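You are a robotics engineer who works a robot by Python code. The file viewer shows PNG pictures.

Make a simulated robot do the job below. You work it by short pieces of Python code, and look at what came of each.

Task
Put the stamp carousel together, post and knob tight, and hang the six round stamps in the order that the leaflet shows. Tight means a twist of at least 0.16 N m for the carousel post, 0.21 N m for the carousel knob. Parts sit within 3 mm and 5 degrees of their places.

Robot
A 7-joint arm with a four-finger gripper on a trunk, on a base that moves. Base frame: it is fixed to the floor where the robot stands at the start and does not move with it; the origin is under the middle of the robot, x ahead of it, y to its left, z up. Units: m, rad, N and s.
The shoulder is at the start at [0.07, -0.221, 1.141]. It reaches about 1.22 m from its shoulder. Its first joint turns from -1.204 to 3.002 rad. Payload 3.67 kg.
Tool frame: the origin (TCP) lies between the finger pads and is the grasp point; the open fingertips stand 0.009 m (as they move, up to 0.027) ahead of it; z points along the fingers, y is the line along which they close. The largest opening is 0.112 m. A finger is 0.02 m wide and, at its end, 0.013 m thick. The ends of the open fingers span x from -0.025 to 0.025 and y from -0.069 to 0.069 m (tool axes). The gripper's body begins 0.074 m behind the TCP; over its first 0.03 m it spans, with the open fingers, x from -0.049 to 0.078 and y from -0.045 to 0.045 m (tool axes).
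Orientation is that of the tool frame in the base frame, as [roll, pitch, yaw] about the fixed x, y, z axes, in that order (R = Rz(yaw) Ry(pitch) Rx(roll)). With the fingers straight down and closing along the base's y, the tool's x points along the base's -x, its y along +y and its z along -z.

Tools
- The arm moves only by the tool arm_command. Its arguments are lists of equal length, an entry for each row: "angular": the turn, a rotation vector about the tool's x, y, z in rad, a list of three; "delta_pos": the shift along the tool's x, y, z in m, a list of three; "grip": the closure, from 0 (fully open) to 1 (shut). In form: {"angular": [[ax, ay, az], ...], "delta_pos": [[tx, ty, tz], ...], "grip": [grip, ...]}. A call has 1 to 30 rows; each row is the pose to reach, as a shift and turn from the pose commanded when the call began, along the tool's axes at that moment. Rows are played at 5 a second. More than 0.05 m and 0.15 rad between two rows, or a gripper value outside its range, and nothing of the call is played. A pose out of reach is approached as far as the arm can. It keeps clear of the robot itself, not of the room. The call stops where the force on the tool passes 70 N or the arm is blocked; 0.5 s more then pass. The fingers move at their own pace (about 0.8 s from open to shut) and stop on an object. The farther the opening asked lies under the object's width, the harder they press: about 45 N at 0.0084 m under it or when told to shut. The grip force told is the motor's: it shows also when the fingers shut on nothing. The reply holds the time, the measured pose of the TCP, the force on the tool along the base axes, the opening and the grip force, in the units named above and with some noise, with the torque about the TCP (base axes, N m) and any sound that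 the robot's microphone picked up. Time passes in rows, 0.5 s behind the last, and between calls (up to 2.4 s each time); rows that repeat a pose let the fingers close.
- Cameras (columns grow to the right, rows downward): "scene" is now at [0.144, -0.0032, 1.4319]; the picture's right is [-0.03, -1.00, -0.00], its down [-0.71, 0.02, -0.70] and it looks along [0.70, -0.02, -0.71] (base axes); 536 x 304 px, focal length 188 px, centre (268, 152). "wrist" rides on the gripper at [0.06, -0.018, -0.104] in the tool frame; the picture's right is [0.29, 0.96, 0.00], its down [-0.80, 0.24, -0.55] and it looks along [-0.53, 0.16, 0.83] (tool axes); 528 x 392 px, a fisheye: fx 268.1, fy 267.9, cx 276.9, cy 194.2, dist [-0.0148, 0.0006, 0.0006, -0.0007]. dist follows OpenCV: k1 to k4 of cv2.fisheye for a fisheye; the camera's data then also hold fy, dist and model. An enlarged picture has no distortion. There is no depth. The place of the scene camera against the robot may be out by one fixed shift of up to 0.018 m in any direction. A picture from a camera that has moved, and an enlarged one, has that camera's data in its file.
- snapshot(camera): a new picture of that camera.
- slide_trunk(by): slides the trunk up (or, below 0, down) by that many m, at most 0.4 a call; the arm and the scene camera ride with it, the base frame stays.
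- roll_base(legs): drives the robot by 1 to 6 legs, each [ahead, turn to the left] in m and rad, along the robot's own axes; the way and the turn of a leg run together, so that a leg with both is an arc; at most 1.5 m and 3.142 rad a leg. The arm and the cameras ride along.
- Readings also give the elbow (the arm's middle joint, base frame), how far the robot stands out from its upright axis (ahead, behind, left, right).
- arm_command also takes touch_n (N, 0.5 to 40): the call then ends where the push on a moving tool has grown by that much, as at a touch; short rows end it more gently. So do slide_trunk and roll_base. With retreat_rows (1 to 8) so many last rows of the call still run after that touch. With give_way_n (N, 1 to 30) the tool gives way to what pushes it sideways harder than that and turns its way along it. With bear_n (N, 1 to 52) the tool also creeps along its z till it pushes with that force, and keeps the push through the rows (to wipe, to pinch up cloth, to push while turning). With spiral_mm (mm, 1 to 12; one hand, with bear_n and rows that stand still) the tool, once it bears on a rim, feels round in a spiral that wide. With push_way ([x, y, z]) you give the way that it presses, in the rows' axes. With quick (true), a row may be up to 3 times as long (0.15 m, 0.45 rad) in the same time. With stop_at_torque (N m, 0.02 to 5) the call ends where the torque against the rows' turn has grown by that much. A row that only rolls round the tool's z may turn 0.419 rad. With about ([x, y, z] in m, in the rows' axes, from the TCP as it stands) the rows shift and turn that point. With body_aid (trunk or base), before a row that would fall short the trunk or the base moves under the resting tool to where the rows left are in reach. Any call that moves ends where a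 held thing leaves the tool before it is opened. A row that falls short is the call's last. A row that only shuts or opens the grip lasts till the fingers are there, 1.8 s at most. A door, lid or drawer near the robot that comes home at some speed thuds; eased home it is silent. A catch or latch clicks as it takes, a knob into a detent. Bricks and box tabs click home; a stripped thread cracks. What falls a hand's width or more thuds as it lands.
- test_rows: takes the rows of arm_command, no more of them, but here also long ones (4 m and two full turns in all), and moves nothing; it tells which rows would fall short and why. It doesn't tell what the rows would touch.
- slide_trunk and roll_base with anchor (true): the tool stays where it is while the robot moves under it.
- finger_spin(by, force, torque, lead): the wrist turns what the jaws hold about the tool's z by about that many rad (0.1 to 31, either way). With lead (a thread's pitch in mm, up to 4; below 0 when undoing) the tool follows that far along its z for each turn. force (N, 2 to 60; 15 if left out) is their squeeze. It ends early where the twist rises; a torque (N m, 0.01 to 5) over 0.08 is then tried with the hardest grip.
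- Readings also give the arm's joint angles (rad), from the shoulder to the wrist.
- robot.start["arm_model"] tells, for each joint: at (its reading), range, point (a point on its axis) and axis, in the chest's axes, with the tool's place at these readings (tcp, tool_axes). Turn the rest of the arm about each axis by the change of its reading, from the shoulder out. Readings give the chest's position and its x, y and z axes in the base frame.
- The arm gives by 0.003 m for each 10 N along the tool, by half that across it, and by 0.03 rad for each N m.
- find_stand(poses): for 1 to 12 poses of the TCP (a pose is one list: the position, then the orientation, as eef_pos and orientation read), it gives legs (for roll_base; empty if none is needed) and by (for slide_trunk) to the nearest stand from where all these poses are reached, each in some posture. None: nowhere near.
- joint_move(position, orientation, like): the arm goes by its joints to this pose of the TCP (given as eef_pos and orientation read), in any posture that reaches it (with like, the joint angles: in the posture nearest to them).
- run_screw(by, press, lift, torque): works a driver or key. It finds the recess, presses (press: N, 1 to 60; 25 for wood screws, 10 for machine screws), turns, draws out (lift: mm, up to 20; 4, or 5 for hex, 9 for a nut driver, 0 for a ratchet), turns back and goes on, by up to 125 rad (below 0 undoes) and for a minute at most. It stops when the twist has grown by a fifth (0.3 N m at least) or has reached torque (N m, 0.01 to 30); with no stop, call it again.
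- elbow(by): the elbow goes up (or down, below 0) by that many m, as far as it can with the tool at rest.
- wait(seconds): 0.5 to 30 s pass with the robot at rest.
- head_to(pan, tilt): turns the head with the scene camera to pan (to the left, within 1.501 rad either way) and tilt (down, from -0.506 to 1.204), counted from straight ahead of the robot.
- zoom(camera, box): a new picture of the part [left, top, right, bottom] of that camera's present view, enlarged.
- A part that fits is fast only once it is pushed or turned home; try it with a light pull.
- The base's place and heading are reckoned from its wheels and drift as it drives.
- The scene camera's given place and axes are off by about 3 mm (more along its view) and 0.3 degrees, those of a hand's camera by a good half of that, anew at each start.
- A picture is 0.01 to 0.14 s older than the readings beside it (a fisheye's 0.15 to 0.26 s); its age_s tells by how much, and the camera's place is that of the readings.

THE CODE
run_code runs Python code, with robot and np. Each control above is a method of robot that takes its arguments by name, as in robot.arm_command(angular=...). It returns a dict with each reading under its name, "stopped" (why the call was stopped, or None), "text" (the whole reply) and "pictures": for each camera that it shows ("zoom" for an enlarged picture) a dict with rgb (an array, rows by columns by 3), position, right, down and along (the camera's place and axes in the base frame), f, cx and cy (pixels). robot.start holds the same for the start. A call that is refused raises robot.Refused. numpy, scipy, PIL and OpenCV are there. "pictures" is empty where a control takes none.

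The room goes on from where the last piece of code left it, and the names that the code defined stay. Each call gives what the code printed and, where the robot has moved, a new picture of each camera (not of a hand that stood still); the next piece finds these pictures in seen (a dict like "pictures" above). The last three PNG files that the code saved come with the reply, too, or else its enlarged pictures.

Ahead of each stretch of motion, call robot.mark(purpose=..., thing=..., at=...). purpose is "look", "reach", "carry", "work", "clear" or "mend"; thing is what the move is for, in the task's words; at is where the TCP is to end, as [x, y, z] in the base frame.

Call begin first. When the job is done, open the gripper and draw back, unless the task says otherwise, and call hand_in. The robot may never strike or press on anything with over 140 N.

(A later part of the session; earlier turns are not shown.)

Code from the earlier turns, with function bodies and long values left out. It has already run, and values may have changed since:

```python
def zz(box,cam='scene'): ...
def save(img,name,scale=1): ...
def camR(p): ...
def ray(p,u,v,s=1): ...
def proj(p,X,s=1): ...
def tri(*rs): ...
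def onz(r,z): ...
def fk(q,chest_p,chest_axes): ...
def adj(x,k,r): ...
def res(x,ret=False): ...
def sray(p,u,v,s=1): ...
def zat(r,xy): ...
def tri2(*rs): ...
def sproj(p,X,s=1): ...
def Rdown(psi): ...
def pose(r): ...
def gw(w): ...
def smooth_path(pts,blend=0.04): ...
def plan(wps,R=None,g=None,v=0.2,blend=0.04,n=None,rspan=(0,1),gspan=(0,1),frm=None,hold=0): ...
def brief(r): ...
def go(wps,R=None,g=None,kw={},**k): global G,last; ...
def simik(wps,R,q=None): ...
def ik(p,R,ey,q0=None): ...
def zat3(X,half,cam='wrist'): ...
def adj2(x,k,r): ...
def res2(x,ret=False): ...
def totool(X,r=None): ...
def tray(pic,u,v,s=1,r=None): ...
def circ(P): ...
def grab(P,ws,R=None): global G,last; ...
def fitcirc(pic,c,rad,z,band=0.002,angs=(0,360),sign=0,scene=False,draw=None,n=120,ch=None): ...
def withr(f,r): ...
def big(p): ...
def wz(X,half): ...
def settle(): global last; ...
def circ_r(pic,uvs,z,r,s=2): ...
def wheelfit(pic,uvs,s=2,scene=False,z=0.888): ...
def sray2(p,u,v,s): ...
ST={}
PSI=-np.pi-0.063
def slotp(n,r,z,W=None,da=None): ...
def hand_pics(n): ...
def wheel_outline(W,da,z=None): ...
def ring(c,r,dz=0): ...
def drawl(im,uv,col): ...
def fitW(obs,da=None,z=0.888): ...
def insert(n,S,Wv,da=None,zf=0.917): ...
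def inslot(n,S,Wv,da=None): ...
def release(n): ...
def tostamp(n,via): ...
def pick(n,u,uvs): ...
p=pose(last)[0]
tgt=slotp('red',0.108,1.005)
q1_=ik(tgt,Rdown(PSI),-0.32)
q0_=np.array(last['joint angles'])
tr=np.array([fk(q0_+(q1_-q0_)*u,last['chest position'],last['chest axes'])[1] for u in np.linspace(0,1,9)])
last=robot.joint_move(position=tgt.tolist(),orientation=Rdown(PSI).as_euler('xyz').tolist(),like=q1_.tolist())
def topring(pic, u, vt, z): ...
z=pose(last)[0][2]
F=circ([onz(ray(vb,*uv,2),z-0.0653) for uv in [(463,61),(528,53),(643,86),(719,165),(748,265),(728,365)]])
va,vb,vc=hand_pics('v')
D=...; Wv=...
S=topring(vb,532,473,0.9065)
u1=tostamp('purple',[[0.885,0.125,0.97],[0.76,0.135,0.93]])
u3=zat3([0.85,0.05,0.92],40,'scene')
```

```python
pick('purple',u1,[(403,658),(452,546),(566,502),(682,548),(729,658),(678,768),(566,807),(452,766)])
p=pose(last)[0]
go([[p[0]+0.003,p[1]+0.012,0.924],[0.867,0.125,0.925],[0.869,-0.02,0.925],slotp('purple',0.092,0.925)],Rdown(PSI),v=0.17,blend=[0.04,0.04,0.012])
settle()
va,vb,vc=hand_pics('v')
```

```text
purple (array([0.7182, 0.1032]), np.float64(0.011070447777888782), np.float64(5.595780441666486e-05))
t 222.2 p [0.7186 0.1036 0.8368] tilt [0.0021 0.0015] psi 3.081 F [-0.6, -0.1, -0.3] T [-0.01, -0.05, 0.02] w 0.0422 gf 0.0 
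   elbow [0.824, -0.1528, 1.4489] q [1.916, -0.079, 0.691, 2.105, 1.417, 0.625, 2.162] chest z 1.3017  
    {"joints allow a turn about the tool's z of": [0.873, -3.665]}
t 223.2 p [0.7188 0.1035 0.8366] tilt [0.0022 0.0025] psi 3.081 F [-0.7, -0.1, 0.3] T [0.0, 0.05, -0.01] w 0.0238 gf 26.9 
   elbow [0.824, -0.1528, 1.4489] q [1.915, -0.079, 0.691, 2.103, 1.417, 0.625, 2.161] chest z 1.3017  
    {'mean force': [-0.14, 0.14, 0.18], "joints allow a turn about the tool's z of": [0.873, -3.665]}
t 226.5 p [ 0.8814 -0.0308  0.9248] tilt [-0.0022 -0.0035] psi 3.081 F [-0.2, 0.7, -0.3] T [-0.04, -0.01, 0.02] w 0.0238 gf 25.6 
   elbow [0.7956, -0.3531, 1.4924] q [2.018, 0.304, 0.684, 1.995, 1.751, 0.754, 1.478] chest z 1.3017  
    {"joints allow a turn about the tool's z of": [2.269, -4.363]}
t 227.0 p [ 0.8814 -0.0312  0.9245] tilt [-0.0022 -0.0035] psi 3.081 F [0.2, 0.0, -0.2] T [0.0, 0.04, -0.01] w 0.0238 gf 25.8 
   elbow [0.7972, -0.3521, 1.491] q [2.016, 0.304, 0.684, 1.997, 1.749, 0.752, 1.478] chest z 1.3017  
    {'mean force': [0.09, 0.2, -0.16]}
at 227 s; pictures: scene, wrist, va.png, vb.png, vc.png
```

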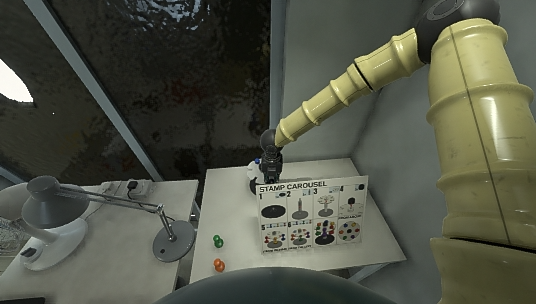

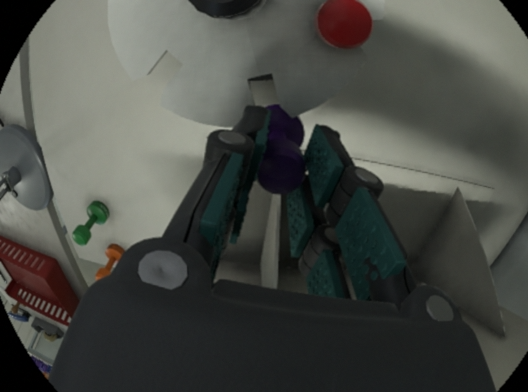

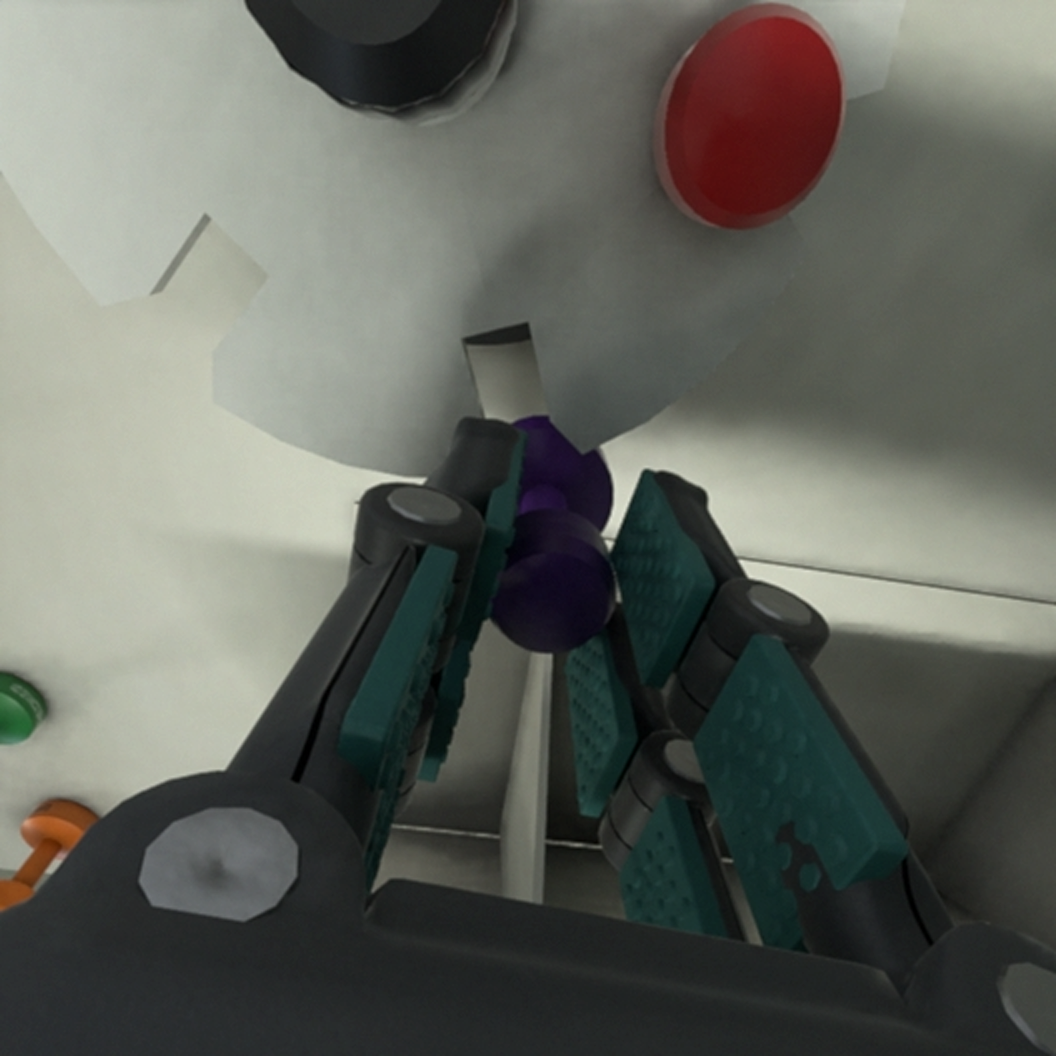

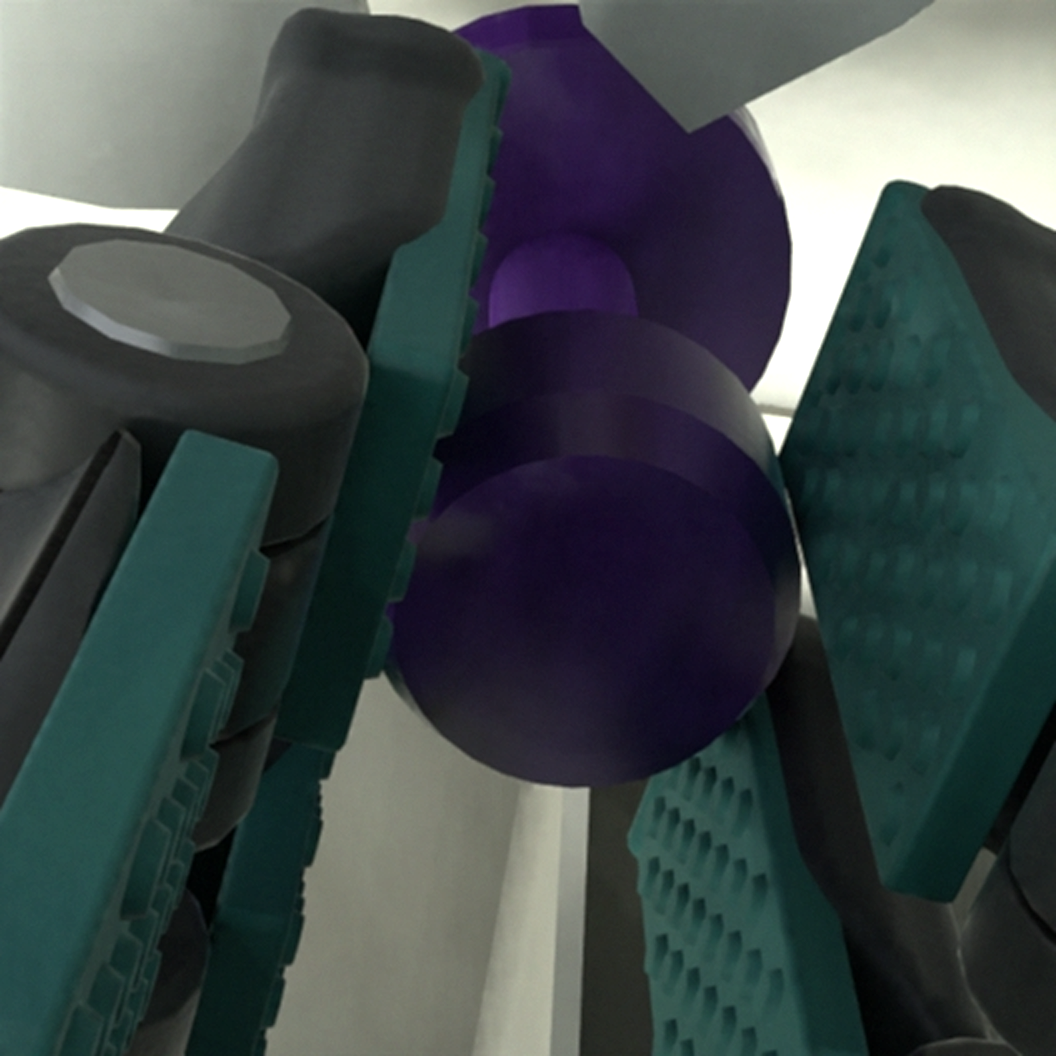

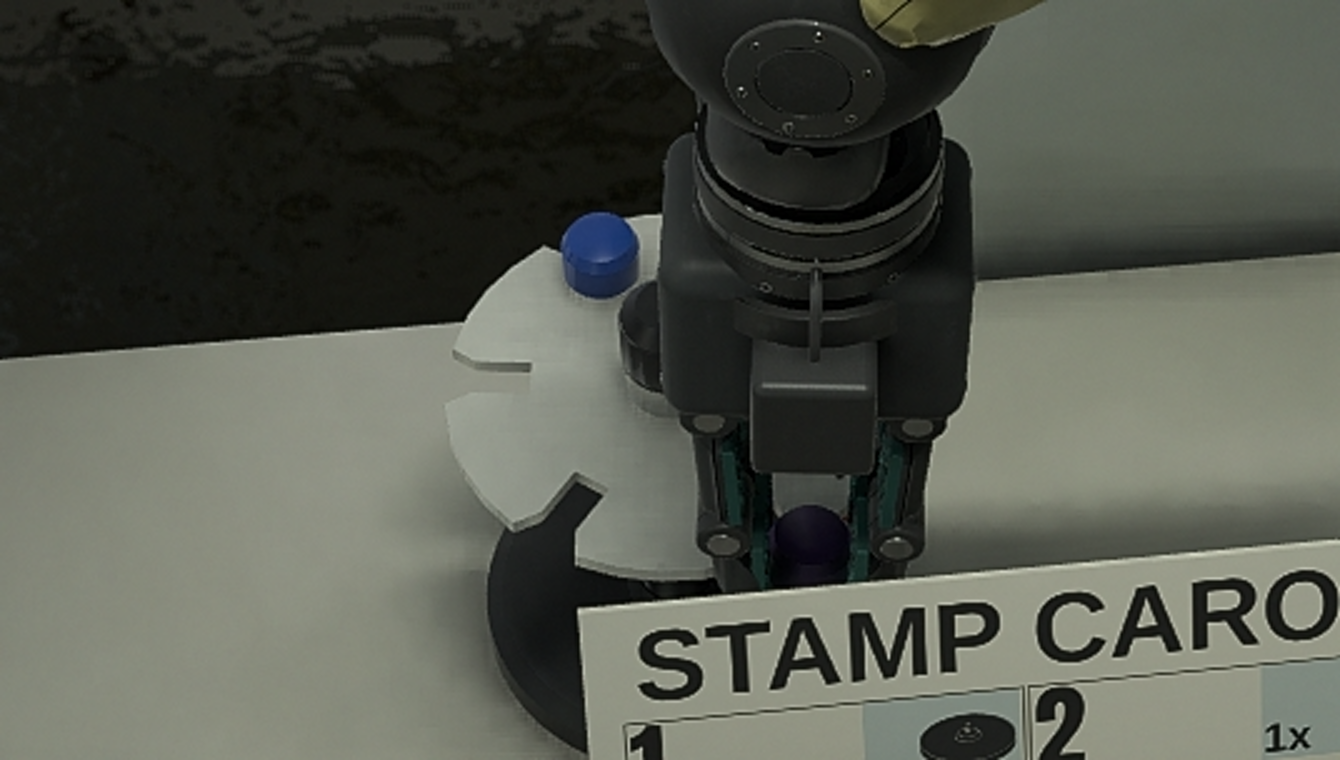

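```python
Wv,D=fitW([ray(va,*uv,2) for uv in [(461,339),(529,322),(550,419),(583,453),(205,212),(269,275),(150,295),(102,306)]]);print(Wv,D.std(0),D[:4])
z=pose(last)[0][2]
S=topring(vb,586,457,z-0.0098);print(S,inslot('purple',S[0],Wv))
F=circ([onz(ray(vb,*uv,2),z-0.0648) for uv in [(510,55),(570,48),(742,128),(772,180),(791,260),(772,355)]]);print(F,inslot('purple',F[0],Wv))
Sr=circ([onz(ray(va,*uv,2),0.907) for uv in [(682,130),(710,55),(780,15),(828,45),(840,110),(810,175),(745,213),(697,187)]]);print('red',Sr,inslot('red',Sr[0],Wv))
insert('purple',0.65*S[0]+0.35*F[0],Wv,zf=0.9157)
va,vb,vc=hand_pics('v')
```

```text
[0.9659 0.008  0.888 ] [0.0003 0.0001] [[ 0.0006 -0.0003]
 [ 0.0007 -0.0005]
 [ 0.0014 -0.0002]
 [ 0.0014 -0.0006]]
(array([ 0.883 , -0.0328]), np.float64(0.0108919091856839), np.float64(8.050584758560729e-05)) (np.float64(92.4), np.float64(0.4))
(array([ 0.8831, -0.0319]), np.float64(0.017918058537881837), np.float64(5.6358274951861834e-05)) (np.float64(92.0), np.float64(-0.4))
red (array([ 0.9616, -0.044 ]), np.float64(0.010877271575391331), np.float64(0.000199290445762773)) (np.float64(52.2), np.float64(-0.6))
t 230.0 p [ 0.9193 -0.0149  0.9164] tilt [-0.0002 -0.0036] psi 3.081 F [-1.0, 0.0, 0.8] T [0.0, -0.01, 0.0] w 0.0238 gf 25.3 
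   elbow [0.8069, -0.3414, 1.477] q [1.972, 0.279, 0.712, 1.894, 1.798, 0.78, 1.407] chest z 1.3017 STOP stopped in row 13: the force on the tool changed by as much as was asked; the commanded pose now lies on the row's line, as far along as the tool got
    {"joints allow a turn about the tool's z of": [2.269, -4.363], 'stopped in row 13': "the force on the tool changed by as much as was asked; the commanded pose now lies on the row's line, as far along as the tool got"}
at 230 s; pictures: scene, wrist, va.png, vb.png, vc.png
```

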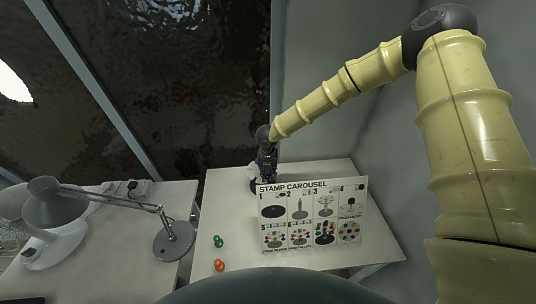

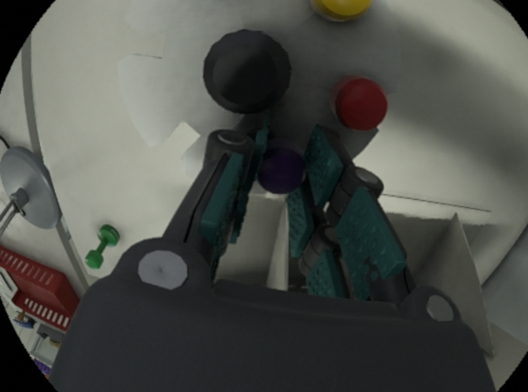

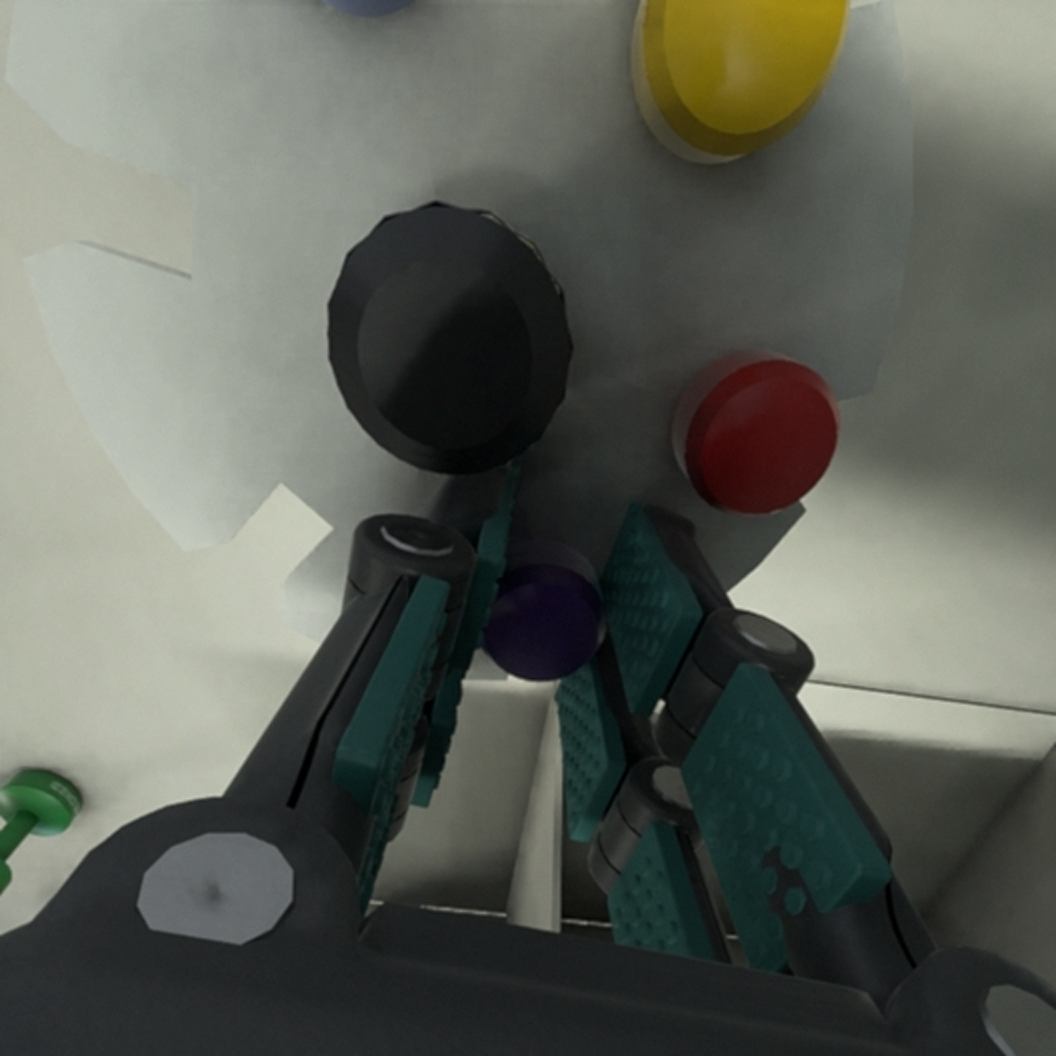

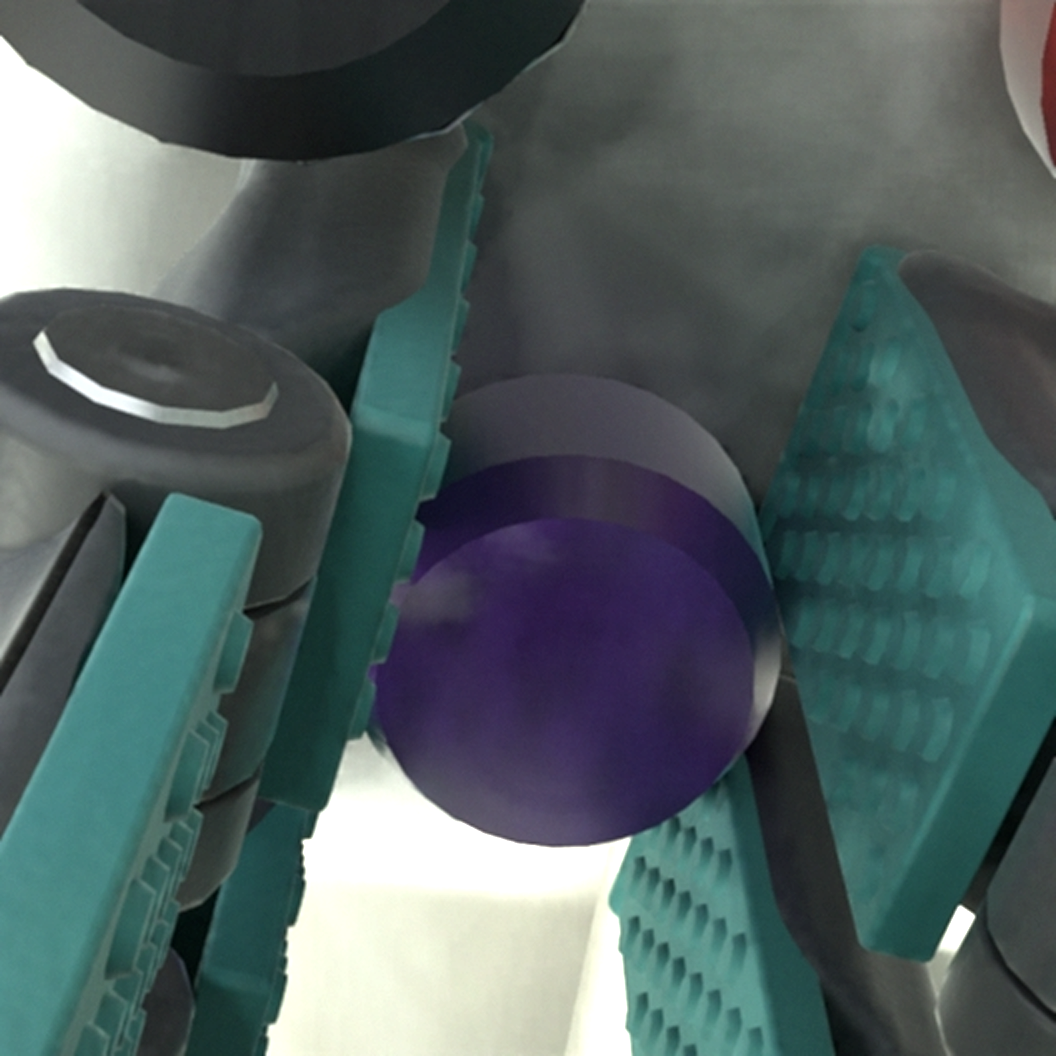

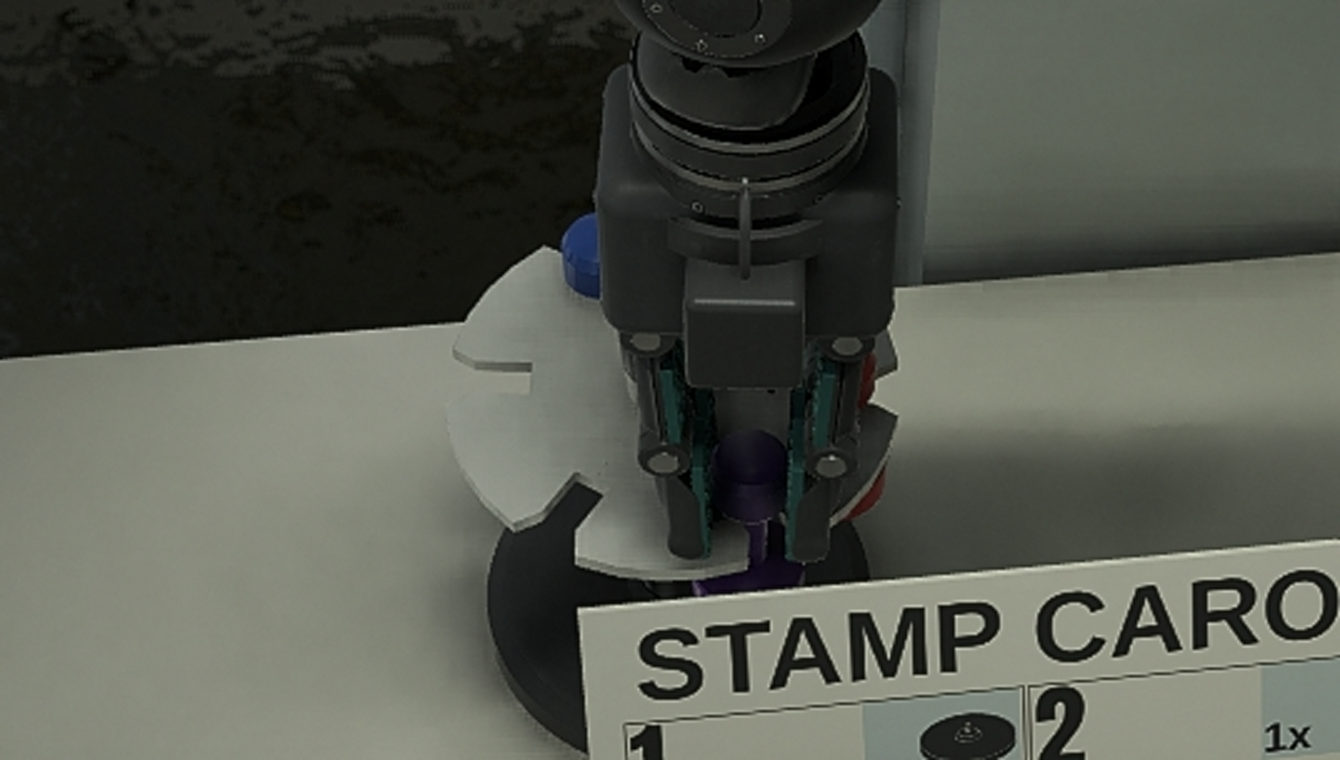

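```python
Wv,D=fitW([ray(va,*uv,2) for uv in [(280,483),(333,528),(191,279),(192,186),(76,241),(24,258),(185,551),(806,510),(873,393)]]);print(Wv,D.std(0))
S=topring(vb,566,519,0.9068);print(S,inslot('purple',S[0],Wv))
assert abs(inslot('purple',S[0],Wv)[0]-53.3)<1.8
release('purple')
u1=tostamp('green',[[0.875,0.135,0.97],[0.70,0.19,0.93]])
u3=zat3([0.85,0.05,0.92],40,'scene');save(u3['rgb'],'u3.png',2.5)
```

```text
[0.9636 0.0078 0.888 ] [0.0003 0.0002]
(array([ 0.9169, -0.0163]), np.float64(0.010979072896541507), np.float64(7.988411654106564e-05)) (np.float64(52.6), np.float64(1.2))
t 230.6 p [ 0.9187 -0.0132  0.9172] tilt [-0.0002 -0.0026] psi 3.081 F [0.2, 0.5, 0.4] T [0.04, -0.02, 0.0] w 0.0334 gf 0.6 
   elbow [0.8088, -0.3379, 1.4761] q [1.974, 0.279, 0.712, 1.895, 1.796, 0.778, 1.41] chest z 1.3017  
    {'mean force': [0.29, -0.26, 1.14], "joints allow a turn about the tool's z of": [2.269, -4.363]}
t 233.6 p [0.6818 0.1915 0.8727] tilt [ 0.0008 -0.0036] psi 3.081 F [0.2, 0.7, 0.2] T [0.01, -0.05, 0.04] w 0.0462 gf 0.0 
   elbow [0.8045, -0.0855, 1.4646] q [1.951, -0.202, 0.829, 2.059, 1.573, 0.689, 2.175] chest z 1.3023  
    {"joints allow a turn about the tool's z of": [0.698, -5.061]}
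t 234.1 p [0.6821 0.1914 0.8725] tilt [ 0.0008 -0.0036] psi 3.081 F [0.4, -0.4, -1.3] T [0.01, -0.01, 0.0] w 0.0462 gf 0.1 
   elbow [0.8045, -0.0855, 1.4646] q [1.951, -0.202, 0.829, 2.058, 1.573, 0.689, 2.175] chest z 1.3023  
    {'mean force': [0.11, 0.47, -0.43]}
at 234 s; pictures: scene, wrist, u1.png, u3.png
```

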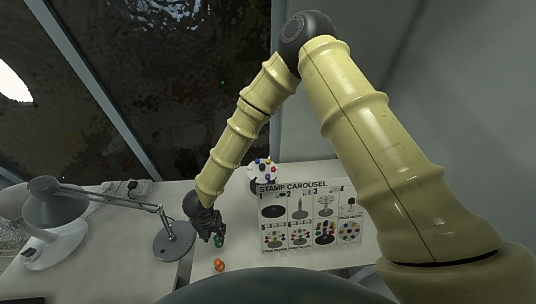

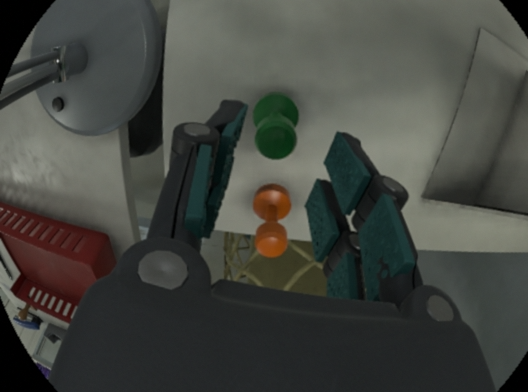

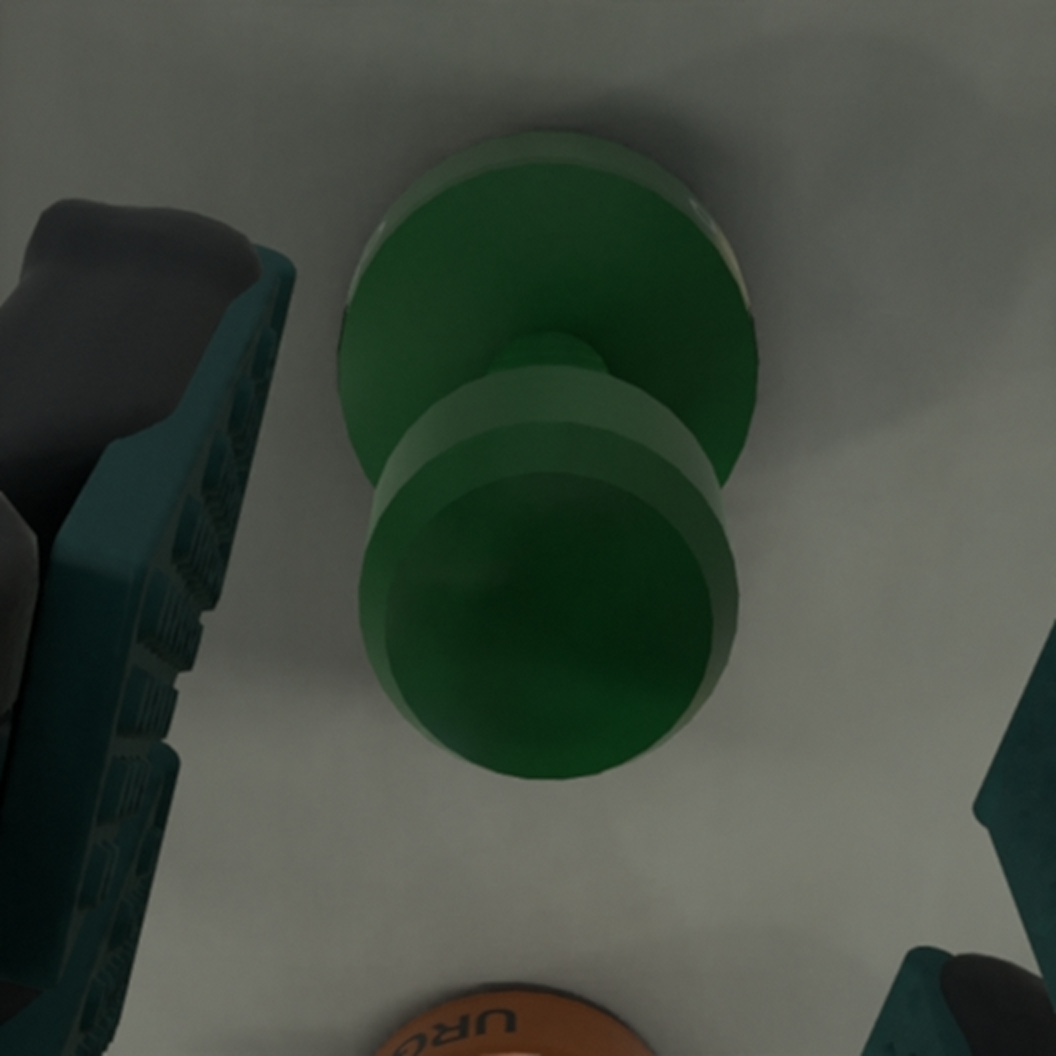

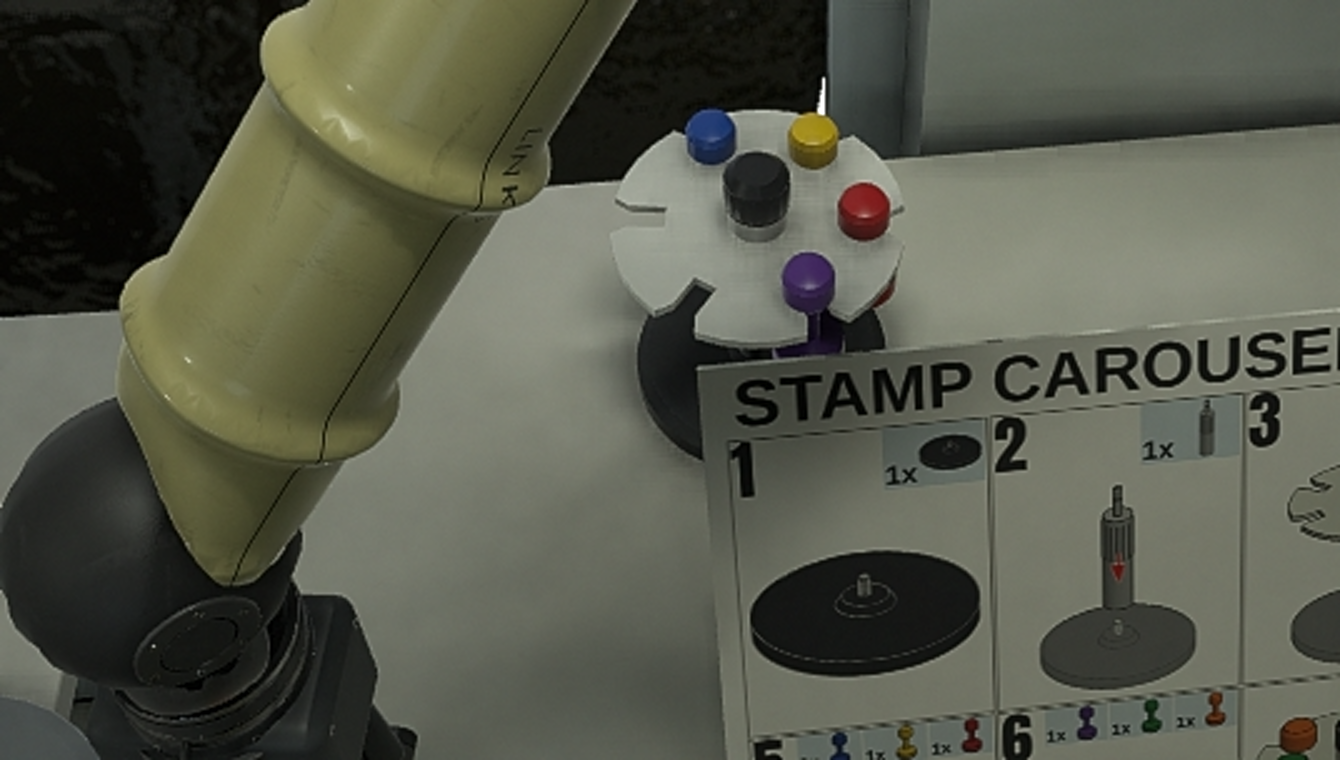

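```python
pick('green',u1,[(386,628),(435,516),(549,471),(666,518),(713,628),(662,739),(549,780),(435,737)])
p=pose(last)[0]
go([[p[0]+0.004,p[1],0.924],[0.84,0.115,0.925],slotp('green',0.092,0.925)],Rdown(PSI),v=0.18,blend=[0.045,0.04])
settle()
va,vb,vc=hand_pics('v')
```

```text
green (array([0.6832, 0.1923]), np.float64(0.011023926457169798), np.float64(3.4875897266554236e-05))
t 235.1 p [0.682  0.1925 0.8366] tilt [-0.001   0.0007] psi 3.076 F [0.1, 0.1, 0.6] T [-0.03, -0.01, 0.0] w 0.0431 gf 0.1 
   elbow [0.8163, -0.0859, 1.427] q [1.871, -0.208, 0.799, 2.021, 1.497, 0.698, 2.21] chest z 1.3019  
    {"joints allow a turn about the tool's z of": [0.873, -5.236]}
t 236.1 p [0.683  0.1919 0.8373] tilt [-0.001   0.0007] psi 3.076 F [-1.1, -0.5, 0.2] T [0.0, 0.02, 0.02] w 0.0245 gf 26.3 
   elbow [0.8164, -0.0886, 1.4297] q [1.873, -0.208, 0.801, 2.019, 1.501, 0.7, 2.206] chest z 1.3019  
    {'mean force': [-0.15, 0.18, 0.51], "joints allow a turn about the tool's z of": [0.873, -5.236]}
t 239.1 p [0.8879 0.0578 0.9227] tilt [-0.0028  0.0028] psi 3.076 F [-0.9, 0.5, -1.2] T [-0.01, -0.03, -0.03] w 0.0245 gf 26.3 
   elbow [0.8197, -0.2912, 1.4668] q [1.943, 0.192, 0.799, 1.894, 1.78, 0.819, 1.538] chest z 1.3019  
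    {"joints allow a turn about the tool's z of": [2.094, -4.538]}
t 239.6 p [0.8877 0.0579 0.9228] tilt [-0.0028  0.0028] psi 3.076 F [-0.1, -0.5, -0.5] T [-0.02, 0.02, 0.04] w 0.0245 gf 25.7 
   elbow [0.8197, -0.2912, 1.4668] q [1.943, 0.192, 0.799, 1.894, 1.78, 0.819, 1.538] chest z 1.3019  
    {'mean force': [-0.37, -0.39, -0.28]}
at 240 s; pictures: scene, wrist, va.png, vb.png, vc.png
```

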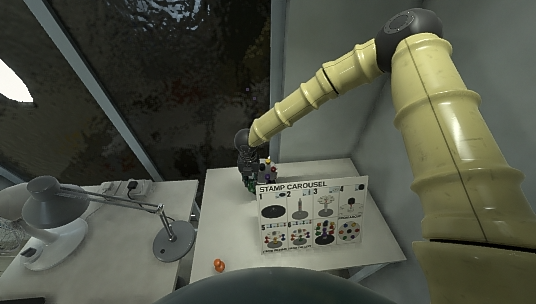

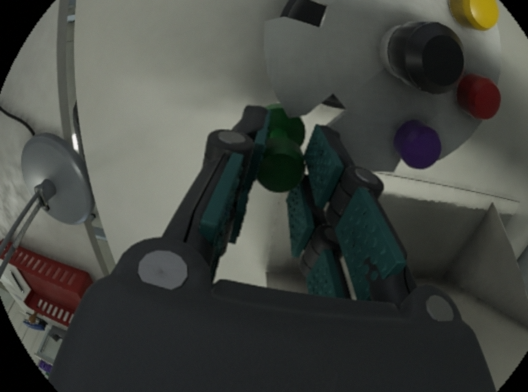

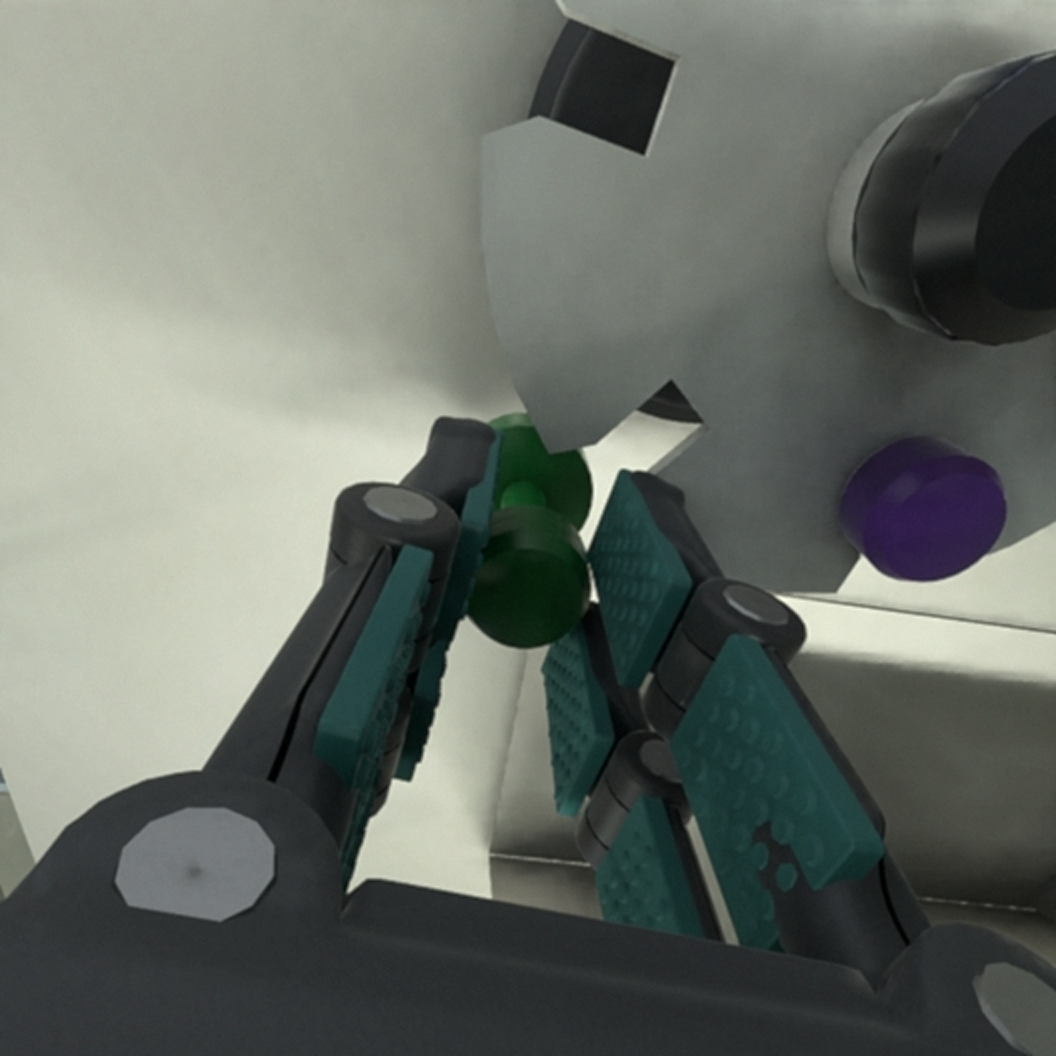

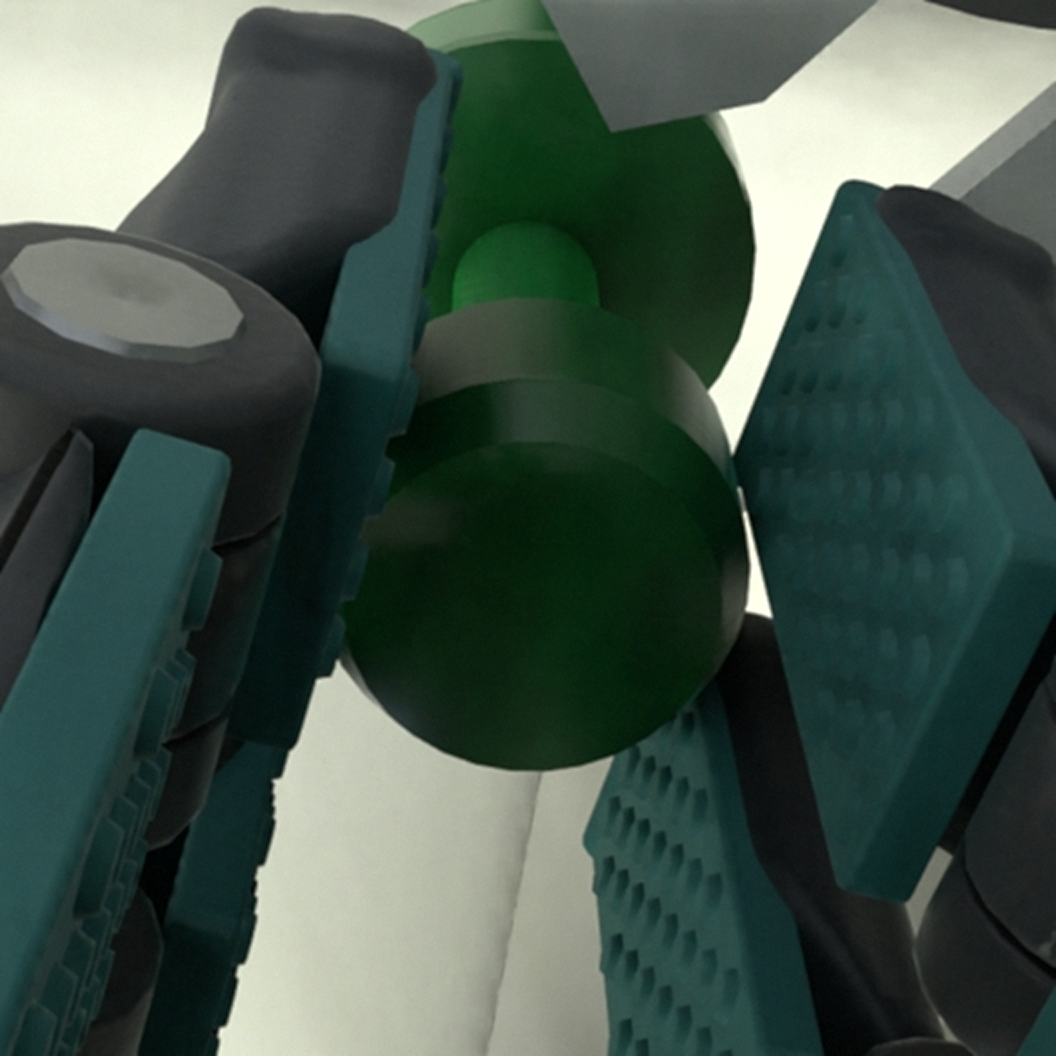

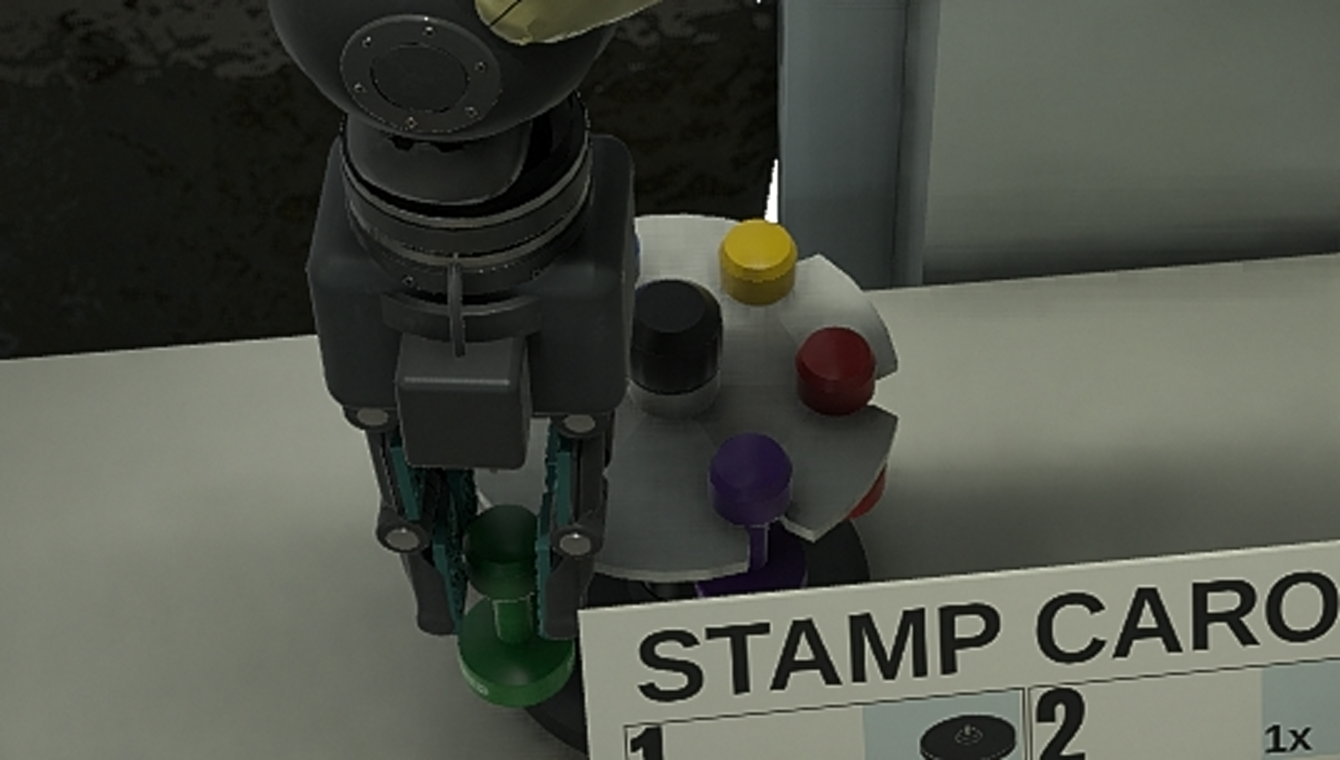

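```python
Wv,D=fitW([ray(va,*uv,2) for uv in [(672,378),(709,428),(596,443),(549,453),(647,157),(680,55),(539,116),(483,135)]]);print(Wv,D.std(0),D[:4])
z=pose(last)[0][2]
S=topring(vb,534,442,z-0.0103);print(S,inslot('green',S[0],Wv))
F=circ([onz(ray(vb,*uv,2),z-0.0653) for uv in [(465,48),(535,39),(703,117),(737,170),(756,250),(737,345)]]);print(F,inslot('green',F[0],Wv))
insert('green',0.65*S[0]+0.35*F[0],Wv,zf=0.9163)
va,vb,vc=hand_pics('v')
```

```text
[0.9648 0.0086 0.888 ] [0.0004 0.0002] [[-0.0001  0.0001]
 [-0.0001  0.0004]
 [ 0.0004  0.0002]
 [ 0.0003  0.0004]]
(array([0.8893, 0.0595]), np.float64(0.010803922295578697), np.float64(7.326786449137184e-05)) (np.float64(91.1), np.float64(-0.0))
(array([0.8892, 0.0596]), np.float64(0.017877436973974054), np.float64(7.67224555703678e-06)) (np.float64(91.2), np.float64(-0.0))
t 242.5 p [0.921  0.0385 0.9175] tilt [-0.0028  0.0028] psi 3.076 F [1.0, -0.3, -0.1] T [0.04, -0.07, 0.01] w 0.0245 gf 25.8 
   elbow [0.8185, -0.3106, 1.4577] q [1.923, 0.227, 0.792, 1.84, 1.798, 0.833, 1.452] chest z 1.3018 STOP stopped in row 12: the force on the tool changed by as much as was asked; the commanded pose now lies on the row's line, as far along as the tool got
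    {"joints allow a turn about the tool's z of": [2.269, -4.363], 'stopped in row 12': "the force on the tool changed by as much as was asked; the commanded pose now lies on the row's line, as far along as the tool got"}
at 243 s; pictures: scene, wrist, va.png, vb.png, vc.png
```

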